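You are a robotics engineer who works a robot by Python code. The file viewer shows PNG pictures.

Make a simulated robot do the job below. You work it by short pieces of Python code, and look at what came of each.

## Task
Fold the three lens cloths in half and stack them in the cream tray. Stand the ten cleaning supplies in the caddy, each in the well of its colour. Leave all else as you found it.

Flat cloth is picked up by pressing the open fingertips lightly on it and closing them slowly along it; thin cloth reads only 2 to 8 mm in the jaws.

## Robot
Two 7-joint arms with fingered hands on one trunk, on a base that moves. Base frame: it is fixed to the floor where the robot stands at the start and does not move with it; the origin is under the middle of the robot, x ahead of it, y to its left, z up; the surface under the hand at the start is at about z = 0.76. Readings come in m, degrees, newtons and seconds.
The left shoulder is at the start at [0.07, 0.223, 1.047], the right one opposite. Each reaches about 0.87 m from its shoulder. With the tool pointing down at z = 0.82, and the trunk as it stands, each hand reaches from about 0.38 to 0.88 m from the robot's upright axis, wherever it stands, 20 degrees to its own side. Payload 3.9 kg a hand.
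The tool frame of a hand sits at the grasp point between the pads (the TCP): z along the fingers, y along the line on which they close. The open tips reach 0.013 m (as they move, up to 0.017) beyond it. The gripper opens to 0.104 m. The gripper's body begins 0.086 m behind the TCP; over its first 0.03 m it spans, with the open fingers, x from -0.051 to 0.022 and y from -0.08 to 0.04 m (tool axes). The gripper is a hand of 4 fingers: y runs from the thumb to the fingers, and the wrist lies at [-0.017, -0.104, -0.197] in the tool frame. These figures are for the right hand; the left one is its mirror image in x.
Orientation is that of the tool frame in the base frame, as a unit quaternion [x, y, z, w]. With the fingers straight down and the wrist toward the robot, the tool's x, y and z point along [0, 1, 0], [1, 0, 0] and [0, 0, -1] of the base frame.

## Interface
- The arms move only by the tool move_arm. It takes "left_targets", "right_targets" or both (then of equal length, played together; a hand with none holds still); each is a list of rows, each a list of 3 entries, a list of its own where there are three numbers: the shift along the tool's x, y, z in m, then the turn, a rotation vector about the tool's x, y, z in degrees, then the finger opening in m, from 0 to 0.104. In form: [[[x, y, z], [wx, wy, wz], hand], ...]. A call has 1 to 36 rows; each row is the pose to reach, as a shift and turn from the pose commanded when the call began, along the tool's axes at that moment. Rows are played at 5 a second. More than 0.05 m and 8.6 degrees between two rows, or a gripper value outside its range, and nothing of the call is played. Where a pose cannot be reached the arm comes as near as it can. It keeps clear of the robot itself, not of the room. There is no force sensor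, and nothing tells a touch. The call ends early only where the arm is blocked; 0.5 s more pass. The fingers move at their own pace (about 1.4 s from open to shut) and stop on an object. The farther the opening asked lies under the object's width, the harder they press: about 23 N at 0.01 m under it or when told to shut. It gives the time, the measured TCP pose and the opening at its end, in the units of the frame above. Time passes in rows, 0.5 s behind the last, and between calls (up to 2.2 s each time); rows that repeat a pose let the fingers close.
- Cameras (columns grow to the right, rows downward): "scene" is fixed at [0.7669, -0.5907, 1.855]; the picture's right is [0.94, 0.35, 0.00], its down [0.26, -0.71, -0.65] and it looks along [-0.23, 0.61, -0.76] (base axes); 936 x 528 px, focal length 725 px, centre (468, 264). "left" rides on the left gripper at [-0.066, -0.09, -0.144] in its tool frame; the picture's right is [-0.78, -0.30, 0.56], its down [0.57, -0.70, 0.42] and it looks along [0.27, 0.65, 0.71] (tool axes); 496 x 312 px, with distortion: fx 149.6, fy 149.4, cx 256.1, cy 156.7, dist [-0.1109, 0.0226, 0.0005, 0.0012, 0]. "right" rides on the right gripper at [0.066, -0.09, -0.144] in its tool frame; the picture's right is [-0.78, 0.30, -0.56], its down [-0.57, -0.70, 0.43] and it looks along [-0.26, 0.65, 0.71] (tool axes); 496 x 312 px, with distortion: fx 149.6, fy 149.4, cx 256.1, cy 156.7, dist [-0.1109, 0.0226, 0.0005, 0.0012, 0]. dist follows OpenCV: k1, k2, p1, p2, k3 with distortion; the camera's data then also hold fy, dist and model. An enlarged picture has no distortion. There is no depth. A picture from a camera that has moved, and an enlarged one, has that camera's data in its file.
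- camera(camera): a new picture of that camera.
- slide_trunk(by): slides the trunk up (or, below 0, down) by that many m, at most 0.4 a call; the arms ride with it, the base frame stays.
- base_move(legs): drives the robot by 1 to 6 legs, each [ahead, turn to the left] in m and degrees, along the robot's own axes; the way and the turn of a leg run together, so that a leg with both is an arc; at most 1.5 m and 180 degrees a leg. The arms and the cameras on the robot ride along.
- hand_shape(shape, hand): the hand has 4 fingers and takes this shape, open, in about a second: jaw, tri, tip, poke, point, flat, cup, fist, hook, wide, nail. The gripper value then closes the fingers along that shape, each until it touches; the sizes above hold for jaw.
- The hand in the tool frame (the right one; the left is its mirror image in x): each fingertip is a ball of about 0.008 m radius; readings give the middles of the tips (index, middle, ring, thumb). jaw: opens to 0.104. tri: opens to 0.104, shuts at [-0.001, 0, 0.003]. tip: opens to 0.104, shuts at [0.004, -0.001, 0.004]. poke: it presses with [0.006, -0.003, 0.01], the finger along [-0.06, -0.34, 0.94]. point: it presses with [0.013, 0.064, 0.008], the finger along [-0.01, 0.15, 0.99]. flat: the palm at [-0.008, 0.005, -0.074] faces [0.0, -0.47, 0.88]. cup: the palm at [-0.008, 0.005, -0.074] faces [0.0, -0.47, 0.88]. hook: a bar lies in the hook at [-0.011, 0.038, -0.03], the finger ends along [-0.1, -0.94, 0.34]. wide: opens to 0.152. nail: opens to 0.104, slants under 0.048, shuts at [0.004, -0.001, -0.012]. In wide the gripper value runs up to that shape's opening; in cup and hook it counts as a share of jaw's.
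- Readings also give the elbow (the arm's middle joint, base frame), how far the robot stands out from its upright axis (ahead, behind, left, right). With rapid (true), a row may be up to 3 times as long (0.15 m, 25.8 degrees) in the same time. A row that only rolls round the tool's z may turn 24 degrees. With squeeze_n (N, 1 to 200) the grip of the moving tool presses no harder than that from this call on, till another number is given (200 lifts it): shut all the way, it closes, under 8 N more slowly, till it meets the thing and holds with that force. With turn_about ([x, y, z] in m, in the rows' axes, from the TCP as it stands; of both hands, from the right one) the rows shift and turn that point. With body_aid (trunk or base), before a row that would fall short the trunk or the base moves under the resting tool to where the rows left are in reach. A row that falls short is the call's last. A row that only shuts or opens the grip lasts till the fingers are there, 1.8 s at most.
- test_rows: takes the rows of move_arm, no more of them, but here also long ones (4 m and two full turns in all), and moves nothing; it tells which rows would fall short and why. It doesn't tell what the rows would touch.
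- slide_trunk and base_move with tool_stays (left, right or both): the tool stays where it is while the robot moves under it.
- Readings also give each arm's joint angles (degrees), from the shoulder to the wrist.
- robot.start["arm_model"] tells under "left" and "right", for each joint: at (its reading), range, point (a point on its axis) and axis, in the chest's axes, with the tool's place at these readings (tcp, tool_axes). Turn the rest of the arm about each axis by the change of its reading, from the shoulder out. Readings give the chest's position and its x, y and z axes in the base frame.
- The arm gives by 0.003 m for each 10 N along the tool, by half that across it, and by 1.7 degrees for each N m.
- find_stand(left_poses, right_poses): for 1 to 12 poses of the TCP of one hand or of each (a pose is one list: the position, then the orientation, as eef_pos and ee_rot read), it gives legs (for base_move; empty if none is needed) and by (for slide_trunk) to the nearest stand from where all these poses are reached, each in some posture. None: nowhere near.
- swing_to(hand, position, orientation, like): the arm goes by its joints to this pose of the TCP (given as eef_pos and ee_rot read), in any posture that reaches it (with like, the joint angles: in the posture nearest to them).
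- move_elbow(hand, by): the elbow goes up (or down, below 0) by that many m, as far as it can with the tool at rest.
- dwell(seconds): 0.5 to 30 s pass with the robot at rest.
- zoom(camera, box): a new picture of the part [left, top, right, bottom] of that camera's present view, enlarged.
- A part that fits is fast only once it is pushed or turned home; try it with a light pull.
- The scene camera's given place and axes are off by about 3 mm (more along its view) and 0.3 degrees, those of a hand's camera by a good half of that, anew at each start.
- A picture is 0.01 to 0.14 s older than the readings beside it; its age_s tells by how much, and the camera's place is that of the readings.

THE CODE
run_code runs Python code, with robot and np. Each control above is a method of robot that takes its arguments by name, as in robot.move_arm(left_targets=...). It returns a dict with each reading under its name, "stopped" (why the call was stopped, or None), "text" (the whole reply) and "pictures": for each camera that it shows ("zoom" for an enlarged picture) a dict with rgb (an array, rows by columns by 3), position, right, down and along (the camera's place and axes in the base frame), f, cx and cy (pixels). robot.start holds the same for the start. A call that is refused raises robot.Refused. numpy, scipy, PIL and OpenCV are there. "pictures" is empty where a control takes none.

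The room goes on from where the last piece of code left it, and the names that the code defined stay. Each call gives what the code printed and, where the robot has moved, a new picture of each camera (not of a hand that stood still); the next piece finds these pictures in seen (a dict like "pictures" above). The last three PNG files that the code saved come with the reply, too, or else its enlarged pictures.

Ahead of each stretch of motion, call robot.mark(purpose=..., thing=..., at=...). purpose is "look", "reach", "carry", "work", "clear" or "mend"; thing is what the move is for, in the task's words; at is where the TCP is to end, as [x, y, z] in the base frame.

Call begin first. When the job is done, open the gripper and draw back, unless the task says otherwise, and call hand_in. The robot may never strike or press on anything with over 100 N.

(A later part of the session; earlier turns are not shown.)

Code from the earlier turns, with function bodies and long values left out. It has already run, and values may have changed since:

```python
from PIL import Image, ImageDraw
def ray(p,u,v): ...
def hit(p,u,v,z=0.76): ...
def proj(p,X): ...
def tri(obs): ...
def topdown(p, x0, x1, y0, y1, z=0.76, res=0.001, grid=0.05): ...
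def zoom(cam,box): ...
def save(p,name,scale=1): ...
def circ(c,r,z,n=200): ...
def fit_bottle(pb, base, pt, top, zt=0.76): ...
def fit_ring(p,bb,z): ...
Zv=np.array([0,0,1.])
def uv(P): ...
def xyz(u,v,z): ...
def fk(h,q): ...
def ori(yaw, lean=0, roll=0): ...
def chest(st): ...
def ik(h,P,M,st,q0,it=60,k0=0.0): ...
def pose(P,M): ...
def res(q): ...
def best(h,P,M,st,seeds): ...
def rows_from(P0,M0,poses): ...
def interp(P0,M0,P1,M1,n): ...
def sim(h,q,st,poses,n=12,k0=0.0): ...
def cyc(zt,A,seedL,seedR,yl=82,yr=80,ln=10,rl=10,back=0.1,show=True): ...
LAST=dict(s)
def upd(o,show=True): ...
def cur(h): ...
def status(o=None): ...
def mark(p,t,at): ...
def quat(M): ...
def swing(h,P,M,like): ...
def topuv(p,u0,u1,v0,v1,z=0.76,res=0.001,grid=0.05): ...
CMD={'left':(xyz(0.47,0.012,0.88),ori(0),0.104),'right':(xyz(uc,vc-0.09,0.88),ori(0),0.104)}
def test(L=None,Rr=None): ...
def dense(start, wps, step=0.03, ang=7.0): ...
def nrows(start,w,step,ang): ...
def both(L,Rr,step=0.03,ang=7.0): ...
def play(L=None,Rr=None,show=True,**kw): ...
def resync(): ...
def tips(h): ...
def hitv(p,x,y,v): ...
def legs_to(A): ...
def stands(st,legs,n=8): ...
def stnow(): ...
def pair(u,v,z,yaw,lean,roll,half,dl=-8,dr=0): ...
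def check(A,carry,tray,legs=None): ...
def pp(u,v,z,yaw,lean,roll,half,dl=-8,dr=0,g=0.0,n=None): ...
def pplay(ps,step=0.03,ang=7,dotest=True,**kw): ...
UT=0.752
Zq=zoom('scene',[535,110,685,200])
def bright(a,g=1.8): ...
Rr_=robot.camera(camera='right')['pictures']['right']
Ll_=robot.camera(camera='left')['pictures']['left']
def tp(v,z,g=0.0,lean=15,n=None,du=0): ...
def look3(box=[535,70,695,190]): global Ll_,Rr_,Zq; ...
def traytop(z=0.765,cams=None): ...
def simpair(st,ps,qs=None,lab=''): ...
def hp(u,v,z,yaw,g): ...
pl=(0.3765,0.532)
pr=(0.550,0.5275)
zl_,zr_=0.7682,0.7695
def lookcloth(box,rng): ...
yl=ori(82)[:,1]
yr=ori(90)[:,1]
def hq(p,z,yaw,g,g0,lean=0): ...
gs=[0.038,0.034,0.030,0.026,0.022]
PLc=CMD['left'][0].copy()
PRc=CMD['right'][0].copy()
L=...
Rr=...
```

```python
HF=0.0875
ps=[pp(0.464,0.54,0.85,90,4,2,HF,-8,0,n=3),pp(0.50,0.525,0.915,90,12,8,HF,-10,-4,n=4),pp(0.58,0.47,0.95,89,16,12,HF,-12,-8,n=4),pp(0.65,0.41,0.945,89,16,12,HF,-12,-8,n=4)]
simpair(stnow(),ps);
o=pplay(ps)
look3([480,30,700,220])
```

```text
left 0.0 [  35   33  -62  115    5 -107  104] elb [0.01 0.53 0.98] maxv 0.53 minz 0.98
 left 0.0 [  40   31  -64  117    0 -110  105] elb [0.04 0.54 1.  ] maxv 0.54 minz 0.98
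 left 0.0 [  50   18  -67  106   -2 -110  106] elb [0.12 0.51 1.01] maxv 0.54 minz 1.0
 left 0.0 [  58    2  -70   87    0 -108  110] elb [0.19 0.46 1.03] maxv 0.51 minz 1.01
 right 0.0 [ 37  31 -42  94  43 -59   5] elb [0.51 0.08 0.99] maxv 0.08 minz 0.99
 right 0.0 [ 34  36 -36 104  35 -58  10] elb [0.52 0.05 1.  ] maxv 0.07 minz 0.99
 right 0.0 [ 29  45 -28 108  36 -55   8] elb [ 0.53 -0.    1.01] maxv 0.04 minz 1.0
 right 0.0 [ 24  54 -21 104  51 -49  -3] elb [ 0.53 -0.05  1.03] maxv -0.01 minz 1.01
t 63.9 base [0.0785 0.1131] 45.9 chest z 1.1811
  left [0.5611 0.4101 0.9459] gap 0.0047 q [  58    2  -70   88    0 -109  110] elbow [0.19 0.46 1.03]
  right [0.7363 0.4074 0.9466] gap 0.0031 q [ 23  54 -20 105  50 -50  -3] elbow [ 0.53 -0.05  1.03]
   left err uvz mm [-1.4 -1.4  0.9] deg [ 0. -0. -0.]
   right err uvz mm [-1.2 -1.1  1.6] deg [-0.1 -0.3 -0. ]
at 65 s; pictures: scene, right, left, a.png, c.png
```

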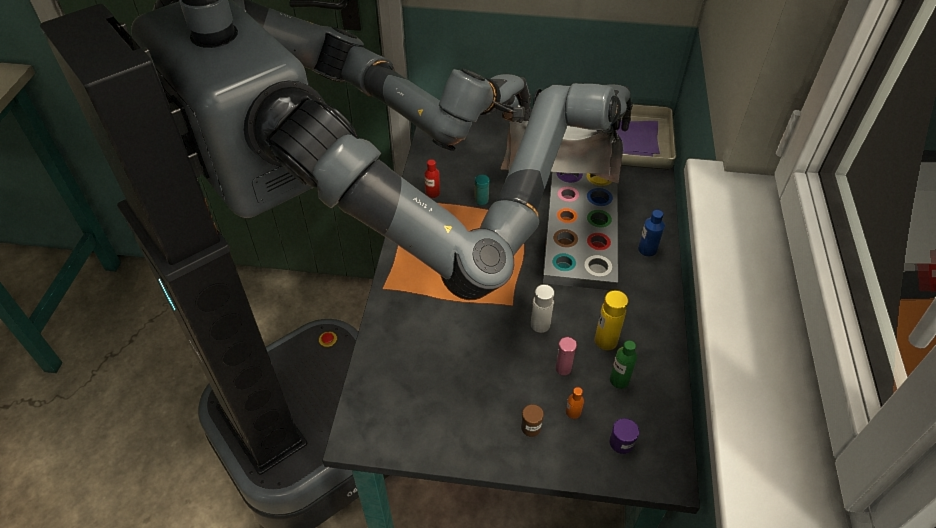

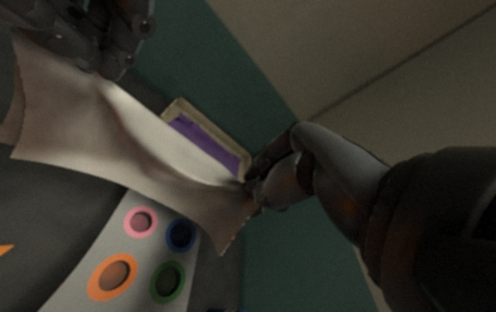

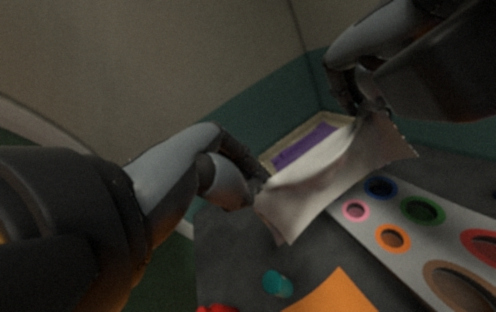

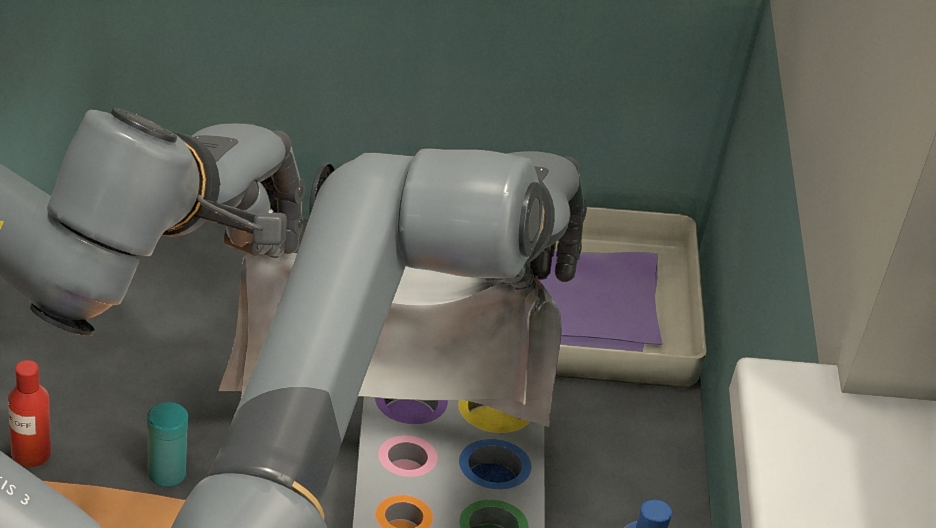

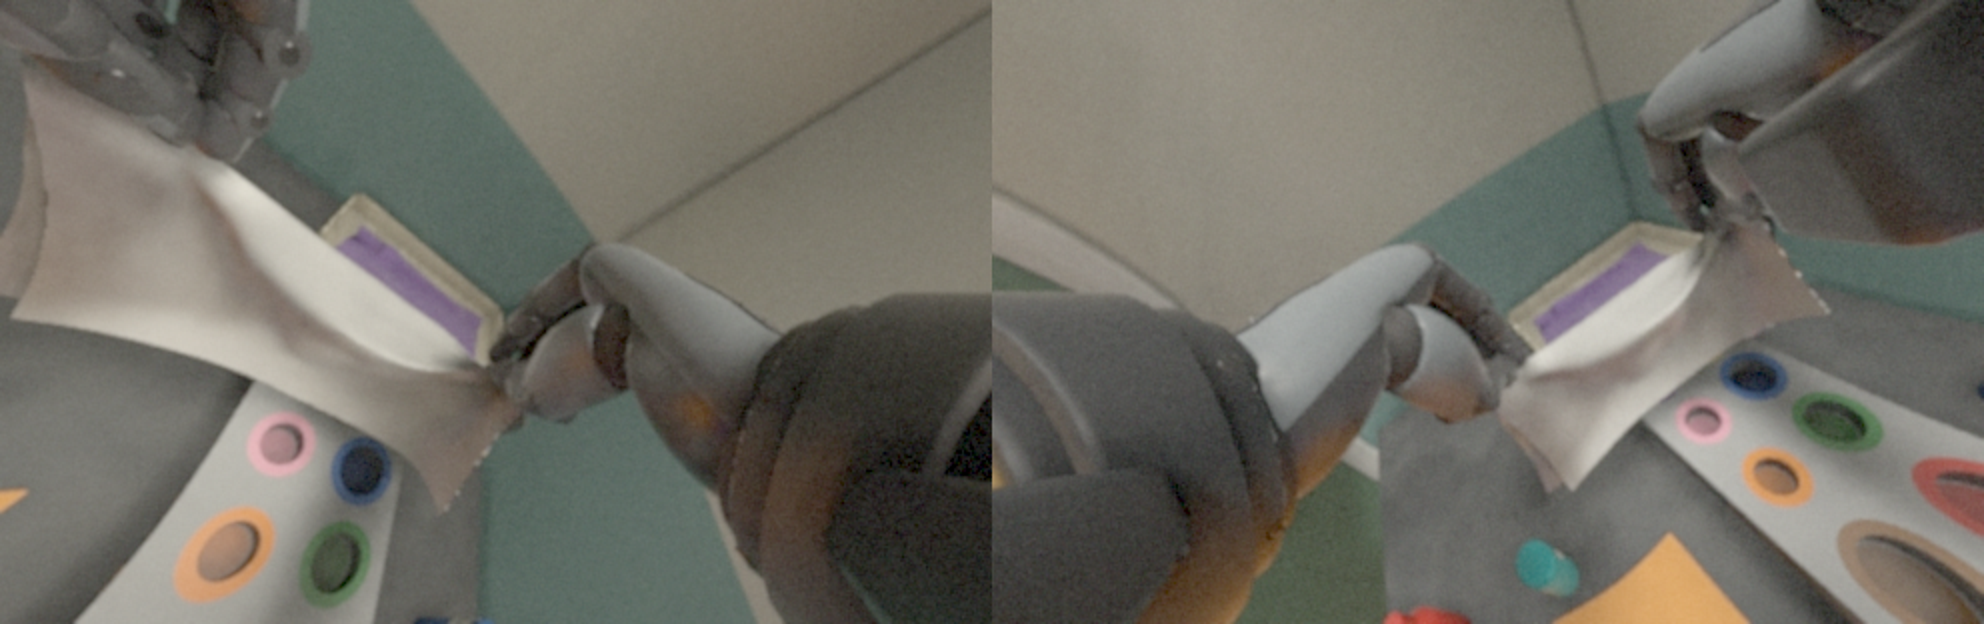

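```python
mark('carry','white lens cloth',xyz(UT+HF,0.64,0.79))
o=upd(robot.base_move(legs=[[0.12,0.0]]));resync()
HF=0.089
o=pplay([tp(0.475,0.905,n=3)])
look3([535,70,695,210])
def wells_told():
    pass
Image.fromarray(bright(np.hstack([np.array(topuv(p,0.58,0.93,0.3,0.73,z=0.785,res=0.0007)) for p in (Rr_,Ll_)]),1.7)).save('cl.png')
```

```text
t 66.7 base [0.1579 0.1972] 46.4 chest z 1.1809
  left [0.6442 0.4972 0.9454] gap 0.0047 q [  58    2  -70   88    0 -108  110] elbow [0.27 0.55 1.03]
  right [0.8189 0.4945 0.9455] gap 0.0031 q [ 23  54 -20 105  50 -50  -3] elbow [0.62 0.04 1.03]
t 68.7 base [0.1578 0.1972] 46.4 chest z 1.1818
  left [0.6622 0.4744 0.9058] gap 0.0047 q [  61   -2  -76   79    6 -104  118] elbow [0.28 0.53 1.04]
  right [0.8402 0.4738 0.906 ] gap 0.0031 q [ 21  54 -21 100  54 -45 -10] elbow [0.61 0.03 1.03]
   left err uvz mm [-0.8 -0.6  0.8] deg [-0.4 -0.3  0.4]
   right err uvz mm [-0.8 -1.2  1. ] deg [-0.1 -0.5  0.2]
at 69 s; pictures: scene, right, left, a.png, c.png, cl.png
```

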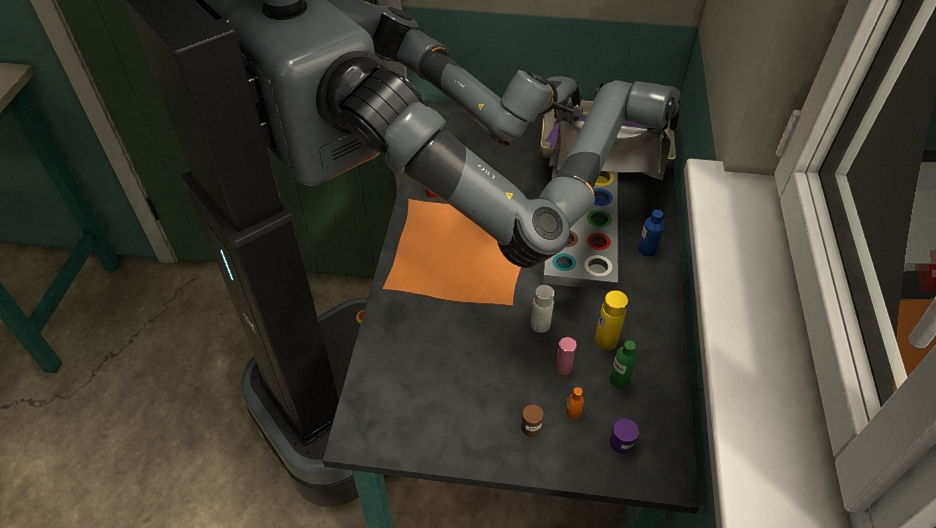

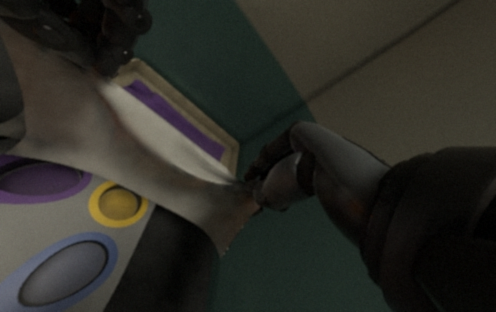

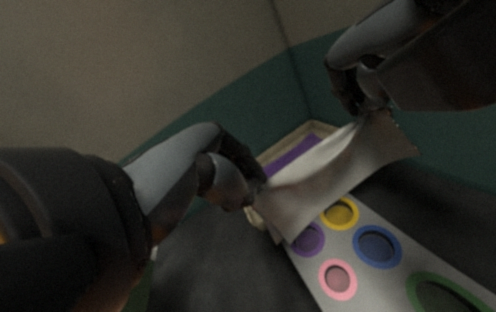

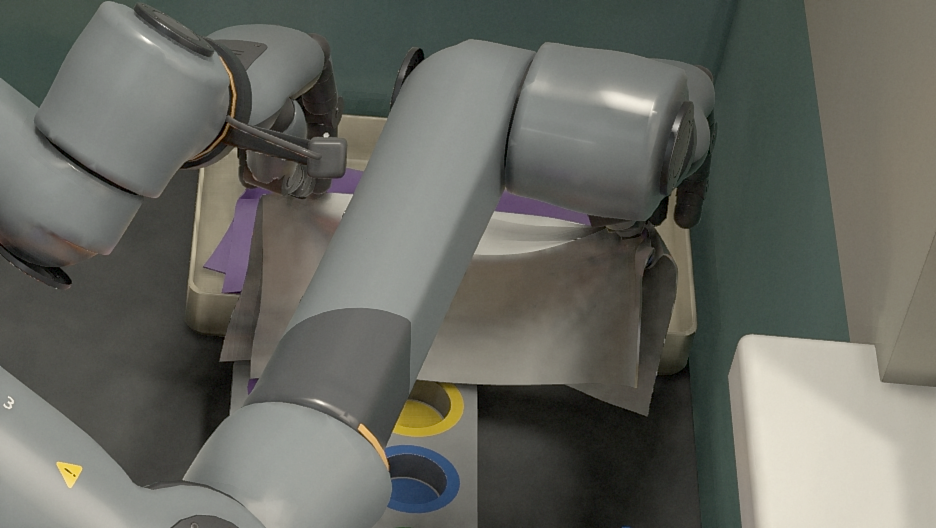

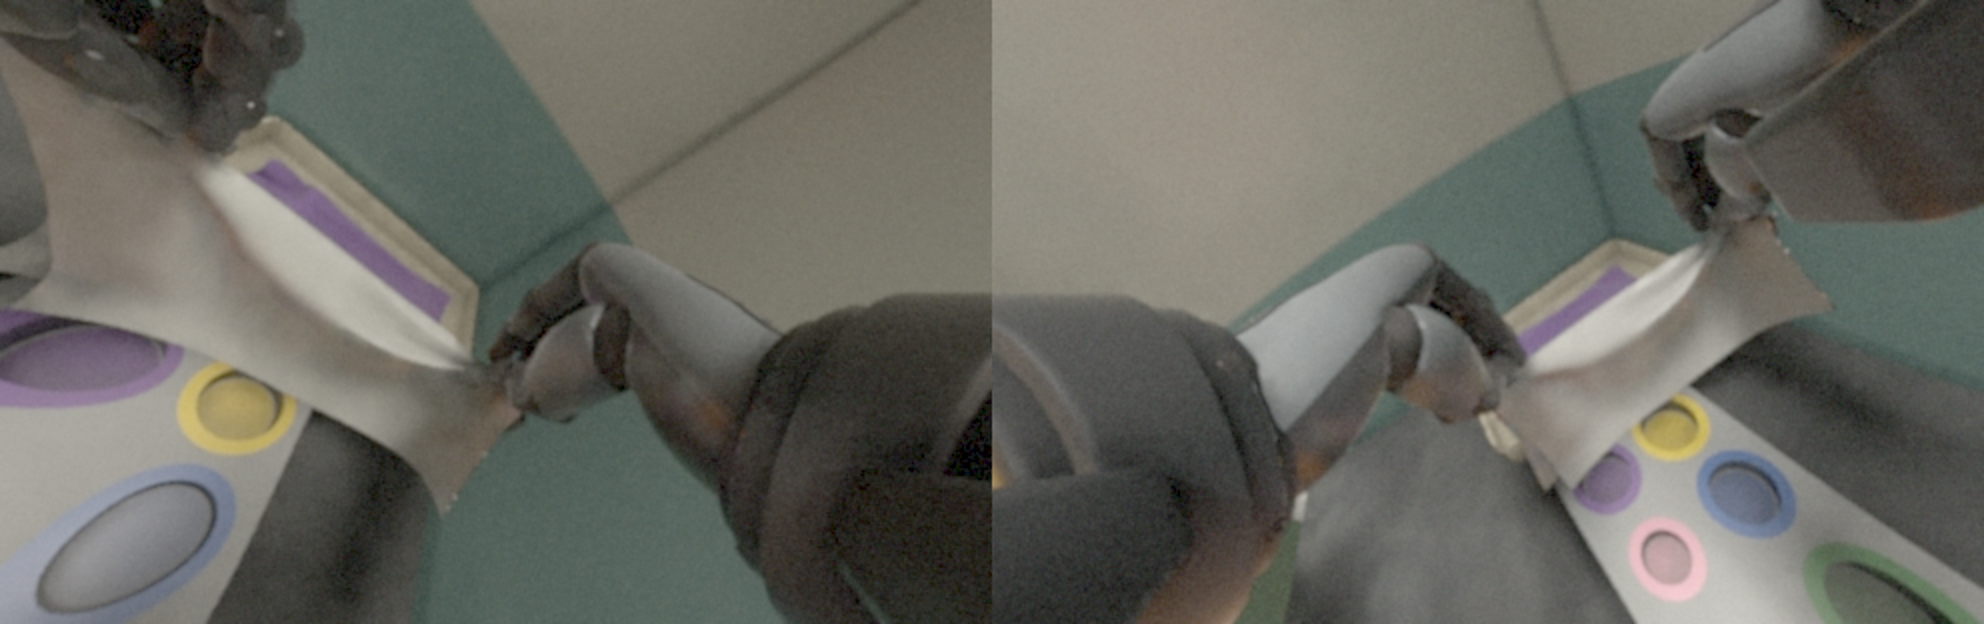

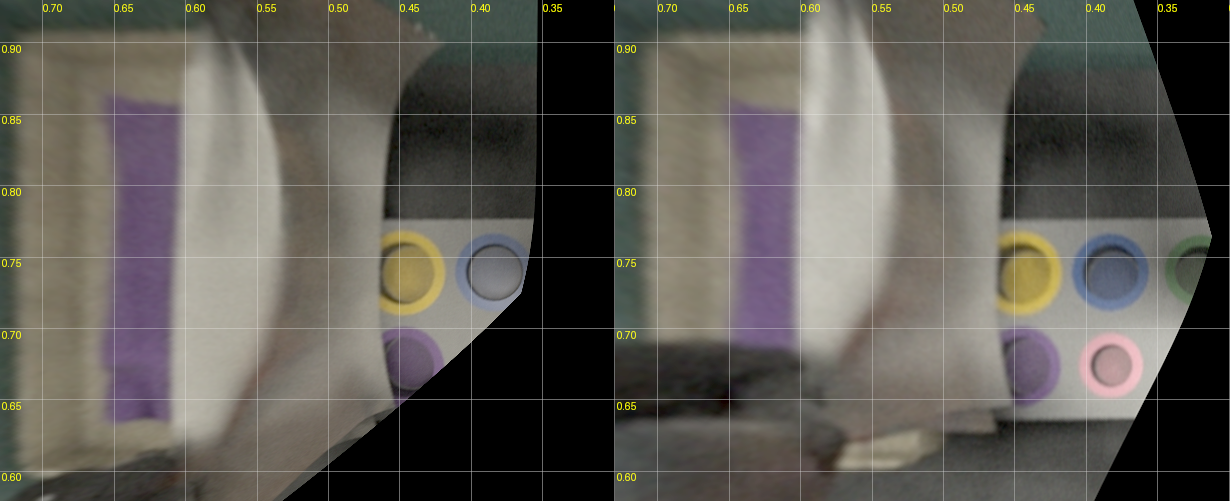

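```python
UT=0.750
o=pplay([tp(0.51,0.892),tp(0.56,0.875),tp(0.605,0.853),tp(0.638,0.823),tp(0.65,0.795)],step=0.016)
look3();traytop(0.767)
```

```text
t 72.6 base [0.1578 0.1972] 46.4 chest z 1.1811
  left [0.6608 0.6499 0.7957] gap 0.0047 q [ 56  10 -79  64   5 -77 118] elbow [0.24 0.58 1.02]
  right [0.8383 0.6501 0.7966] gap 0.0031 q [ 47  25 -38  51  50 -30 -19] elbow [0.59 0.22 1.02]
   left err uvz mm [-0.2 -0.1  0.7] deg [-0.3 -0.  -0.1]
   right err uvz mm [-0.7  0.1  1.6] deg [-0.1 -0.2 -0.3]
at 73 s; pictures: scene, right, left, a.png, c.png, cl.png
```

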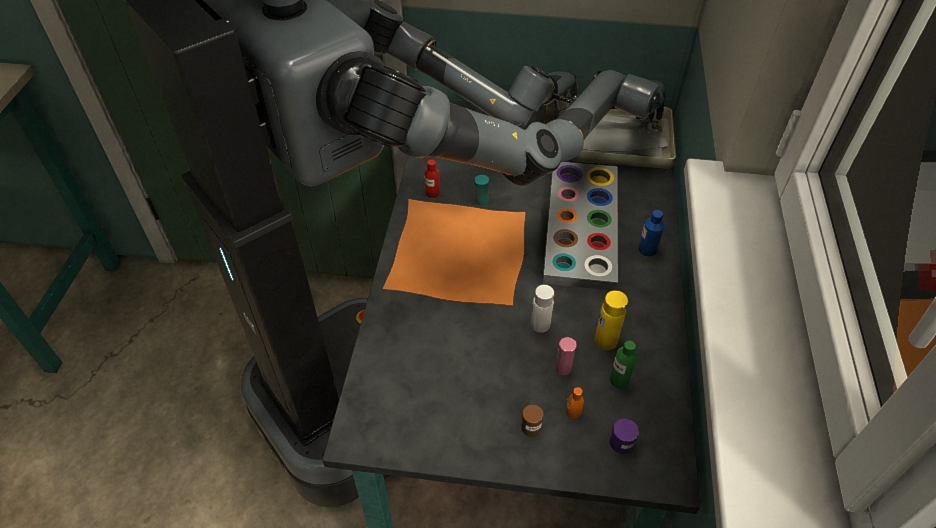

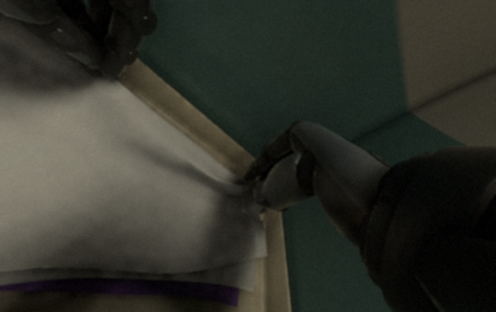

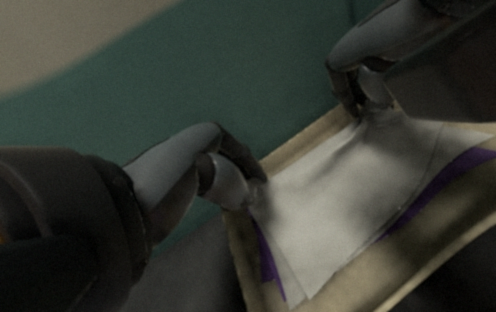

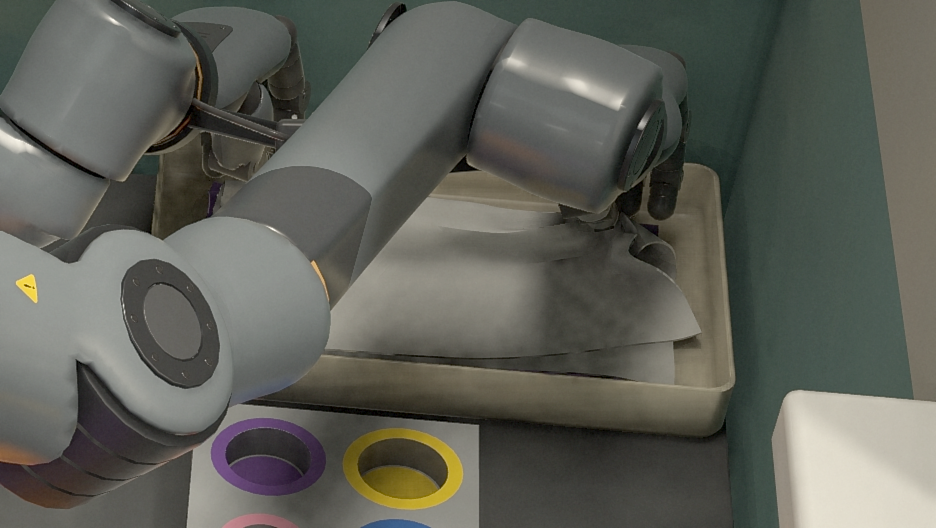

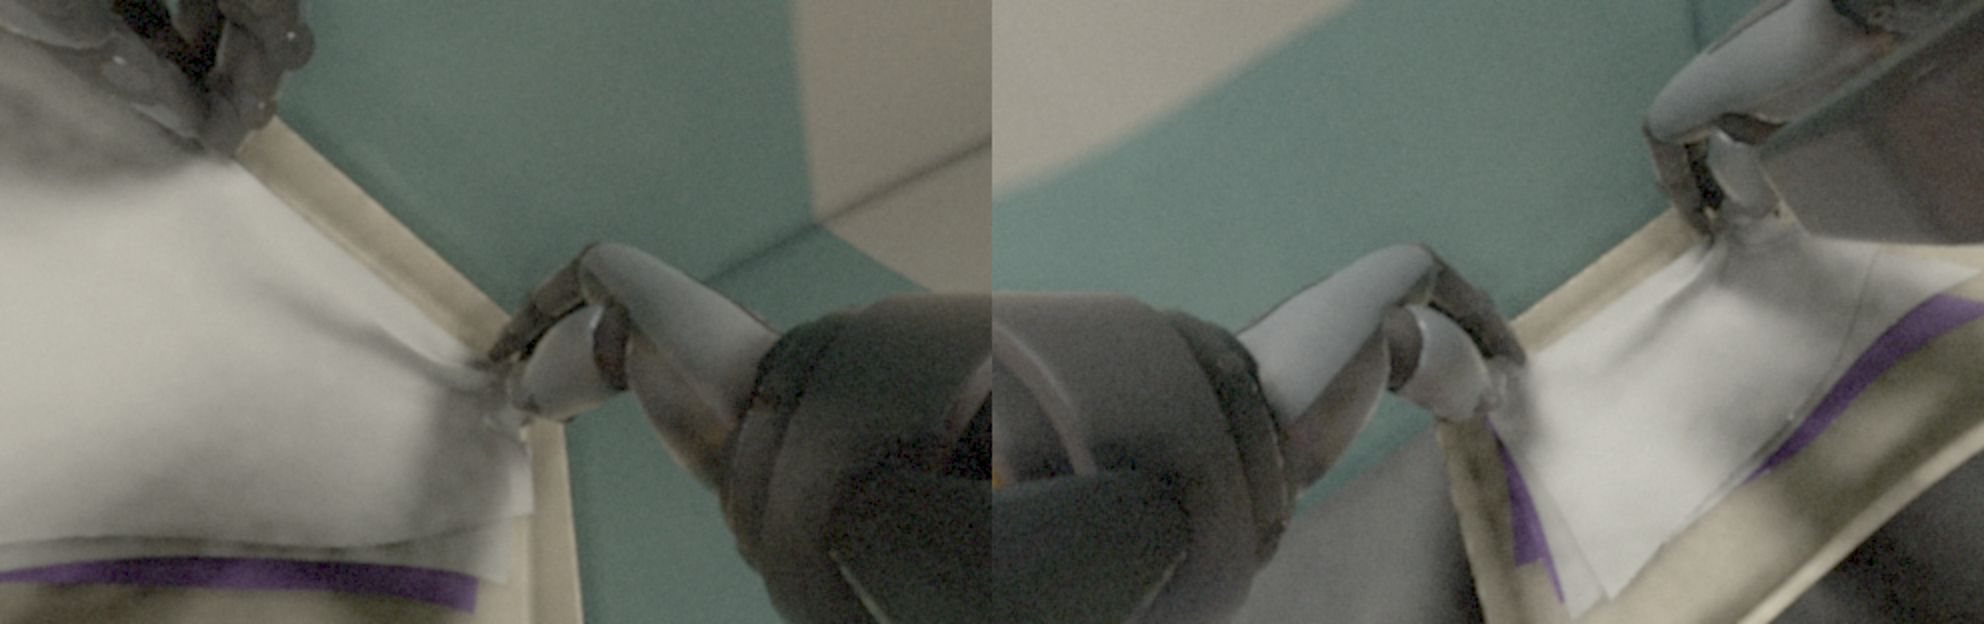

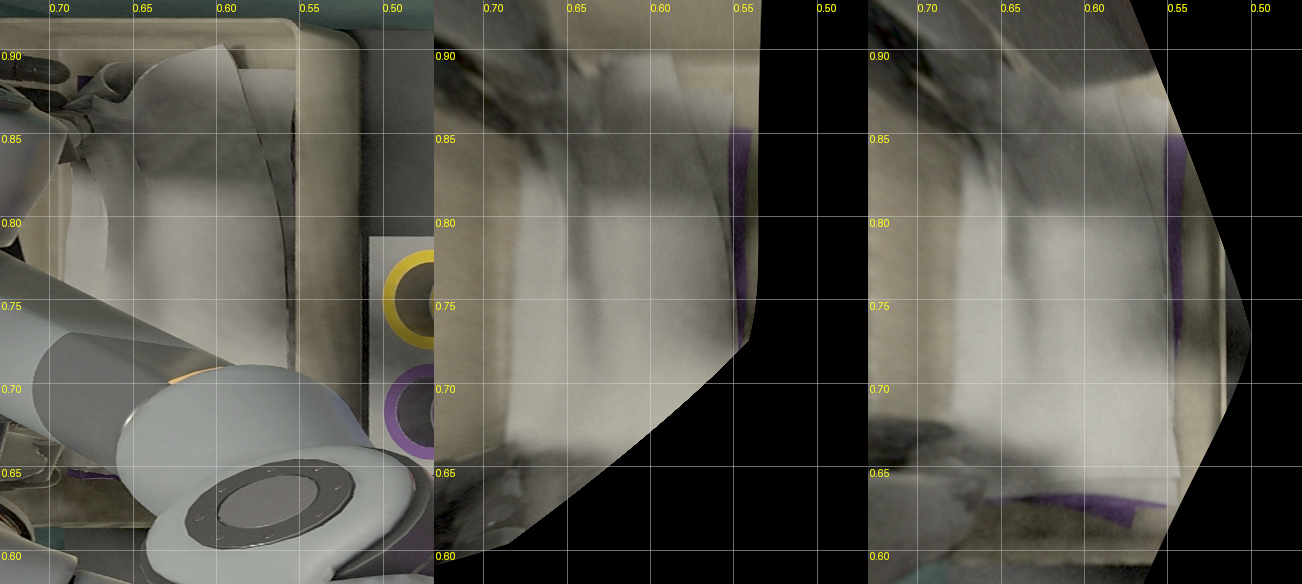

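```python
mark('clear','white lens cloth',xyz(UT+HF,0.62,0.89))
o=pplay([tp(0.651,0.786,0,14,1),tp(0.649,0.786,0.03,14,1),tp(0.649,0.803,0.03,14,2),tp(0.643,0.835,0.03,15,2),tp(0.60,0.905,0.04,15,3)])
look3();traytop(0.768)
```

```text
t 75.2 base [0.1578 0.1972] 46.4 chest z 1.1812
  left [0.6606 0.6001 0.9058] gap 0.0374 q [ 61  12 -73  81   8 -94 113] elbow [0.25 0.59 1.05]
  right [0.8385 0.5995 0.9055] gap 0.0402 q [ 40  38 -30  80  47 -46  -8] elbow [0.62 0.15 1.03]
   left err uvz mm [-0.4  0.1  0.8] deg [-0.2 -0.  -0.1]
   right err uvz mm [-0.5 -0.5  0.5] deg [ 0.  -0.   0.2]
at 75 s; pictures: scene, right, left, a.png, c.png, cl.png
```

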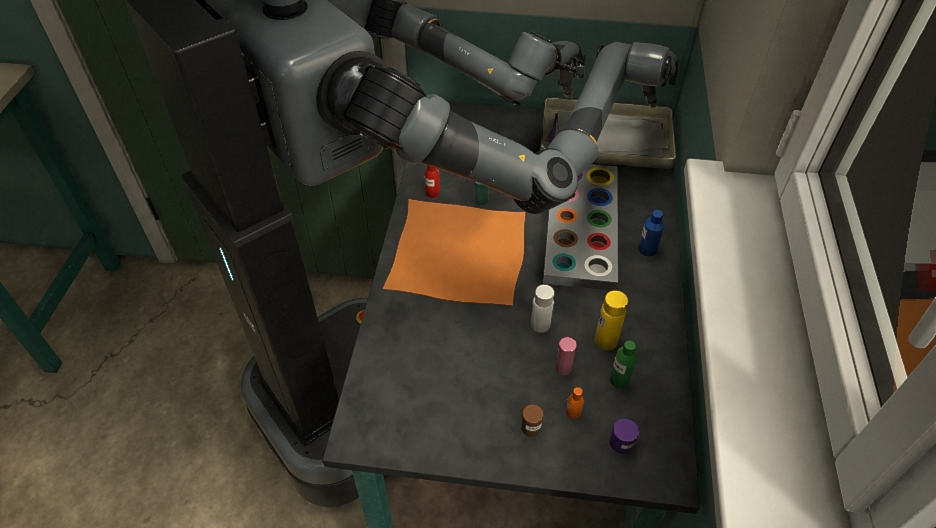

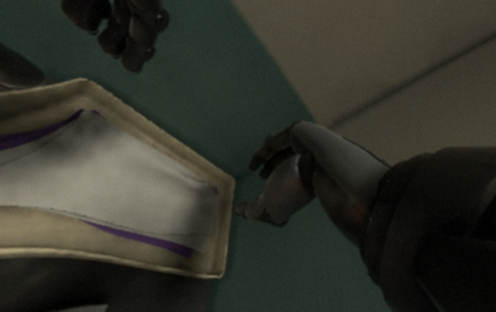

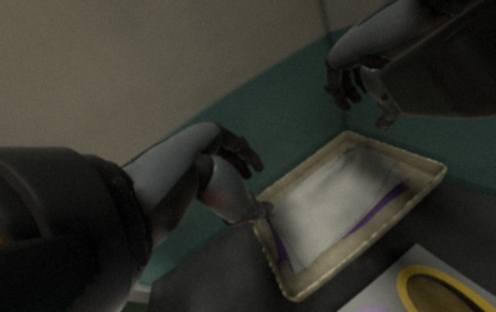

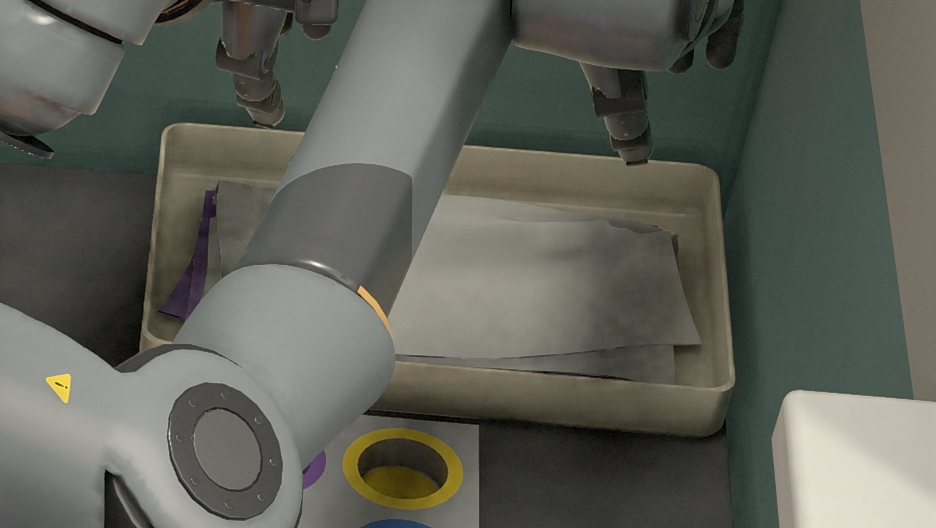

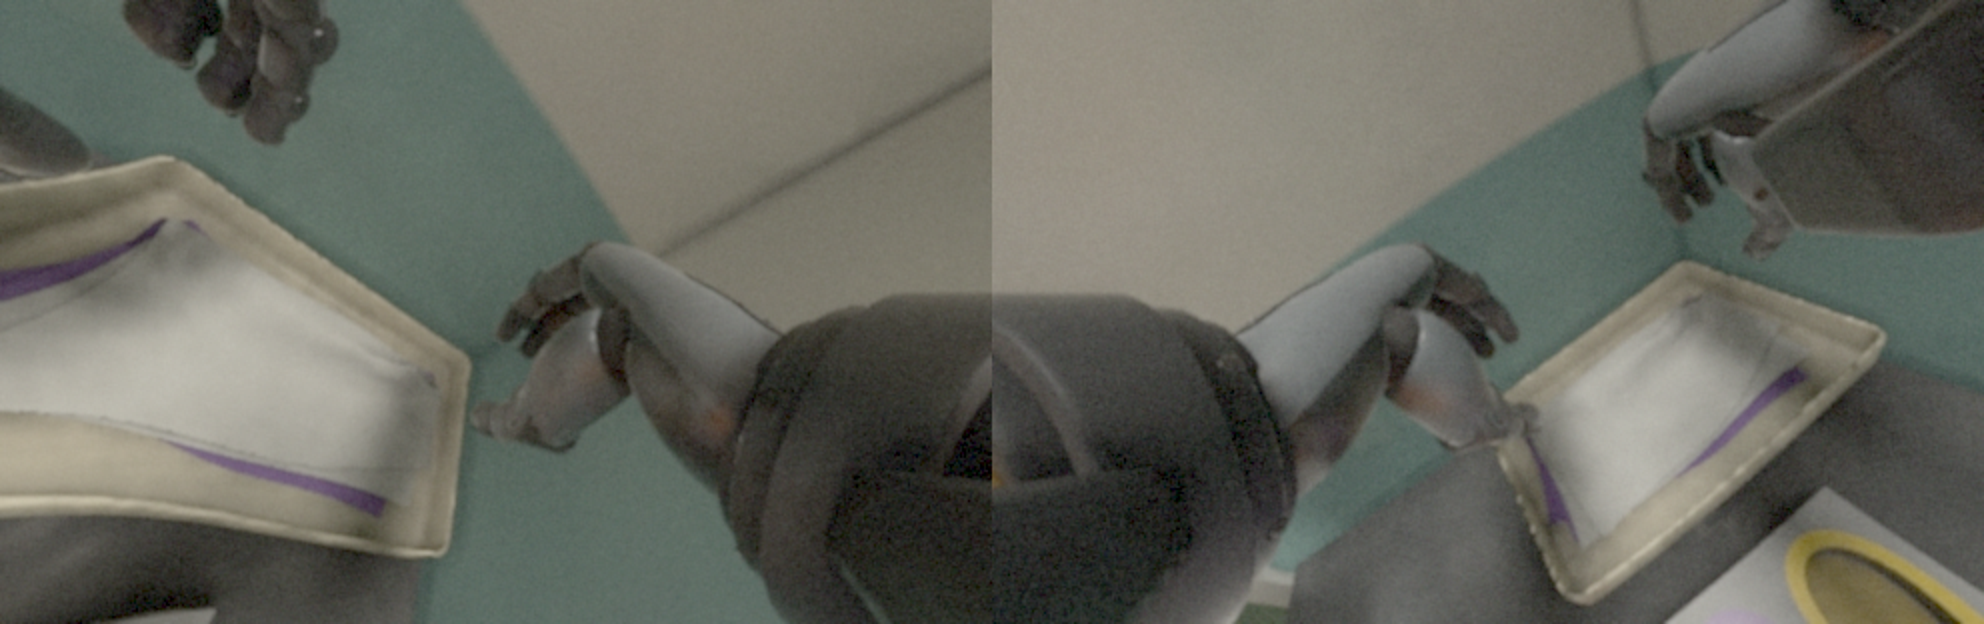

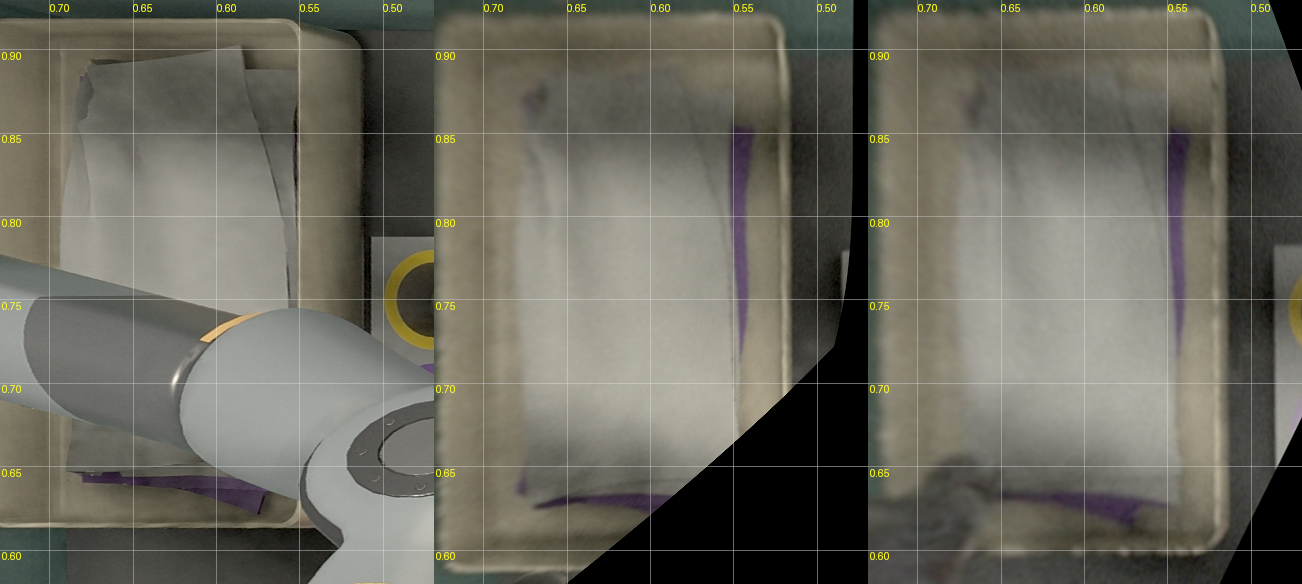

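```python
HF=0.088
st=stnow();ps=[pp(0.62,0.545,0.94,70,12,8,HF,-8,0,0.045)]
qs=simpair(st,ps,lab='in')
legs=[[-0.2,-36.0]];SS=stands(st,legs)
for i,h in enumerate(('left','right')):
    p,m,pts,_=fk(h,qs[i]);T=np.array([[uv(chest(S)[1]@x+chest(S)[0]) for x in (p,pts[3])] for S in SS]);print(h,T[:,0].round(2).tolist(),T[:,1].round(2).tolist())
print(SS[-1])
q2=simpair(SS[-1],[pp(0.463,0.218,0.82,0,0,0,HF,-8,0),pp(0.463,0.218,0.77,0,0,0,HF,-8,0),pp(0.47,0.218,0.88,0,3,0,HF,-8,0),pp(0.55,0.14,0.985,30,18,8,HF,-8,0)],qs,lab='orange')
q3=simpair(st,[tp(0.475,0.905),tp(0.65,0.795)],q2,lab='tray')
```

```text
in left 0.0 [ 52  34 -70 119  10 -98 101] elb [0.14 0.65 1.05] maxv 0.65 minz 1.04
in right 0.0 [ 21  42 -26 119  25 -67  22] elb [0.58 0.06 0.99] maxv 0.13 minz 0.99
left [[0.55, 0.53, 0.94], [0.55, 0.48, 0.94], [0.56, 0.43, 0.94], [0.56, 0.38, 0.94], [0.55, 0.33, 0.94], [0.54, 0.28, 0.94], [0.53, 0.23, 0.94], [0.51, 0.19, 0.94]] [[0.16, 0.63, 1.05], [0.17, 0.62, 1.05], [0.19, 0.6, 1.05], [0.2, 0.57, 1.05], [0.21, 0.55, 1.05], [0.22, 0.53, 1.05], [0.23, 0.51, 1.05], [0.24, 0.48, 1.05]]
right [[0.71, 0.45, 0.94], [0.71, 0.39, 0.94], [0.7, 0.33, 0.94], [0.7, 0.27, 0.94], [0.68, 0.21, 0.94], [0.66, 0.15, 0.94], [0.64, 0.1, 0.94], [0.61, 0.04, 0.94]] [[0.55, 0.01, 0.99], [0.52, -0.04, 0.99], [0.48, -0.08, 0.99], [0.44, -0.12, 0.99], [0.4, -0.16, 0.99], [0.35, -0.2, 0.99], [0.3, -0.23, 0.99], [0.25, -0.25, 0.99]]
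(np.float64(-0.015294519700251474), np.float64(0.10360814233513807), 10.400000000000006, 1.1812)
orange left 0.0 [ 42  64 -74 124  22 -55  69] elb [0.13 0.59 1.09] maxv 0.59 minz 1.05
orange left 0.0 [ 38  60 -76 117  15 -51  70] elb [0.13 0.58 1.07] maxv 0.59 minz 1.07
orange left 0.0 [ 45  69 -70 130  26 -57  69] elb [0.13 0.6  1.12] maxv 0.6 minz 1.07
orange left 0.0 [ 53  44 -69 128   9 -96  99] elb [0.22 0.52 1.07] maxv 0.6 minz 1.07
orange right 0.0 [ 10  20 -48 117 -12 -91  62] elb [ 0.18 -0.16  0.91] maxv -0.16 minz 0.91
orange right 0.0 [  8  21 -50 111 -14 -83  66] elb [ 0.17 -0.17  0.91] maxv -0.17 minz 0.91
orange right 0.0 [ 14  19 -46 122 -12 -98  60] elb [ 0.2  -0.15  0.91] maxv -0.15 minz 0.91
orange right 0.0 [ 20  38 -26 125  15 -73  28] elb [ 0.25 -0.24  0.97] maxv -0.16 minz 0.92
tray left 0.0 [  63   -1  -77   78    9 -104  119] elb [0.28 0.53 1.05] maxv 0.66 minz 1.04
tray left 0.0 [ 59  10 -82  62   8 -75 119] elb [0.24 0.57 1.03] maxv 0.57 minz 1.03
tray right 0.0 [ 21  52 -18  99  54 -47 -12] elb [0.6  0.03 1.02] maxv 0.07 minz 0.97
tray right 0.0 [ 48  23 -35  49  51 -30 -21] elb [0.58 0.23 1.02] maxv 0.23 minz 1.0
at 75 s; pictures: none, as the robot has not moved
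```

```python
ps=[pp(0.685,0.53,0.94,78,14,10,HF,-10,-5,0.045)]
qs=simpair(st,ps,lab='in')
for i,h in enumerate(('left','right')):
    p,m,pts,_=fk(h,qs[i]);T=np.array([[uv(chest(S)[1]@x+chest(S)[0]) for x in (p,pts[3])] for S in SS]);print(h,T[:,0].round(2).tolist(),T[:,1,1].max())
mark('reach','orange lens cloth',xyz(0.463,0.13,0.77))
o=pplay(ps,step=0.035)
assert o is not None and uv(LAST['left_elbow'])[1]<0.62
o=upd(robot.base_move(legs=legs));resync()
o=pplay([pp(0.50,0.19,0.89,10,4,3,HF,-8,0,0.045),pp(0.463,0.218,0.815,0,0,0,HF,-8,0,0.045)],step=0.035)
lookcloth([370,150,560,330],(0.3,0.63,0.05,0.38))
```

```text
in left 0.0 [  58   21  -72  104    8 -101  107] elb [0.21 0.62 1.05] maxv 0.62 minz 1.05
in right 0.0 [ 23  46 -22 110  34 -59  12] elb [0.6  0.06 1.  ] maxv 0.14 minz 1.0
left [[0.61, 0.5, 0.94], [0.61, 0.44, 0.94], [0.61, 0.39, 0.94], [0.61, 0.33, 0.94], [0.6, 0.28, 0.94], [0.59, 0.23, 0.94], [0.57, 0.18, 0.94], [0.55, 0.13, 0.94]] 0.5935
right [[0.78, 0.45, 0.94], [0.78, 0.38, 0.94], [0.77, 0.31, 0.94], [0.76, 0.25, 0.94], [0.74, 0.18, 0.94], [0.72, 0.12, 0.94], [0.7, 0.06, 0.94], [0.67, -0.0, 0.94]] 0.007
t 77.1 base [0.1578 0.1972] 46.4 chest z 1.1802
  left [0.5977 0.547  0.9417] gap 0.0437 q [  57   21  -72  105    8 -102  107] elbow [0.21 0.62 1.04]
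  right [0.7702 0.5103 0.9416] gap 0.0449 q [ 22  46 -22 111  34 -59  13] elbow [0.6  0.06 1.  ]
   left err uvz mm [-1.2 -1.3  1.7] deg [-0.2  0.2 -0.2]
   right err uvz mm [-0.9 -1.4  1.6] deg [-0.2  0.1  0.3]
t 79.6 base [-0.0146  0.1063] 9.8 chest z 1.1803
  left [0.5473 0.1271 0.9419] gap 0.0437 q [  57   21  -72  106    8 -102  106] elbow [0.28 0.42 1.04]
  right [ 0.6639 -0.0041  0.942 ] gap 0.0449 q [ 22  46 -22 111  34 -59  13] elbow [ 0.26 -0.27  1.  ]
t 82.6 base [-0.0146  0.1063] 9.7 chest z 1.1806
  left [0.4641 0.307  0.8133] gap 0.0437 q [ 38  64 -71 124  20 -56  68] elbow [0.13 0.59 1.08]
  right [0.4639 0.1313 0.8144] gap 0.0449 q [ 11  21 -50 117 -12 -91  64] elbow [ 0.19 -0.17  0.91]
   left err uvz mm [ 1.1  1.  -1.7] deg [ 0.  -0.2 -0.1]
   right err uvz mm [ 0.9  1.3 -0.6] deg [0.2 0.  0.2]
at 83 s; pictures: scene, right, left, a.png, c.png, cl.png
```

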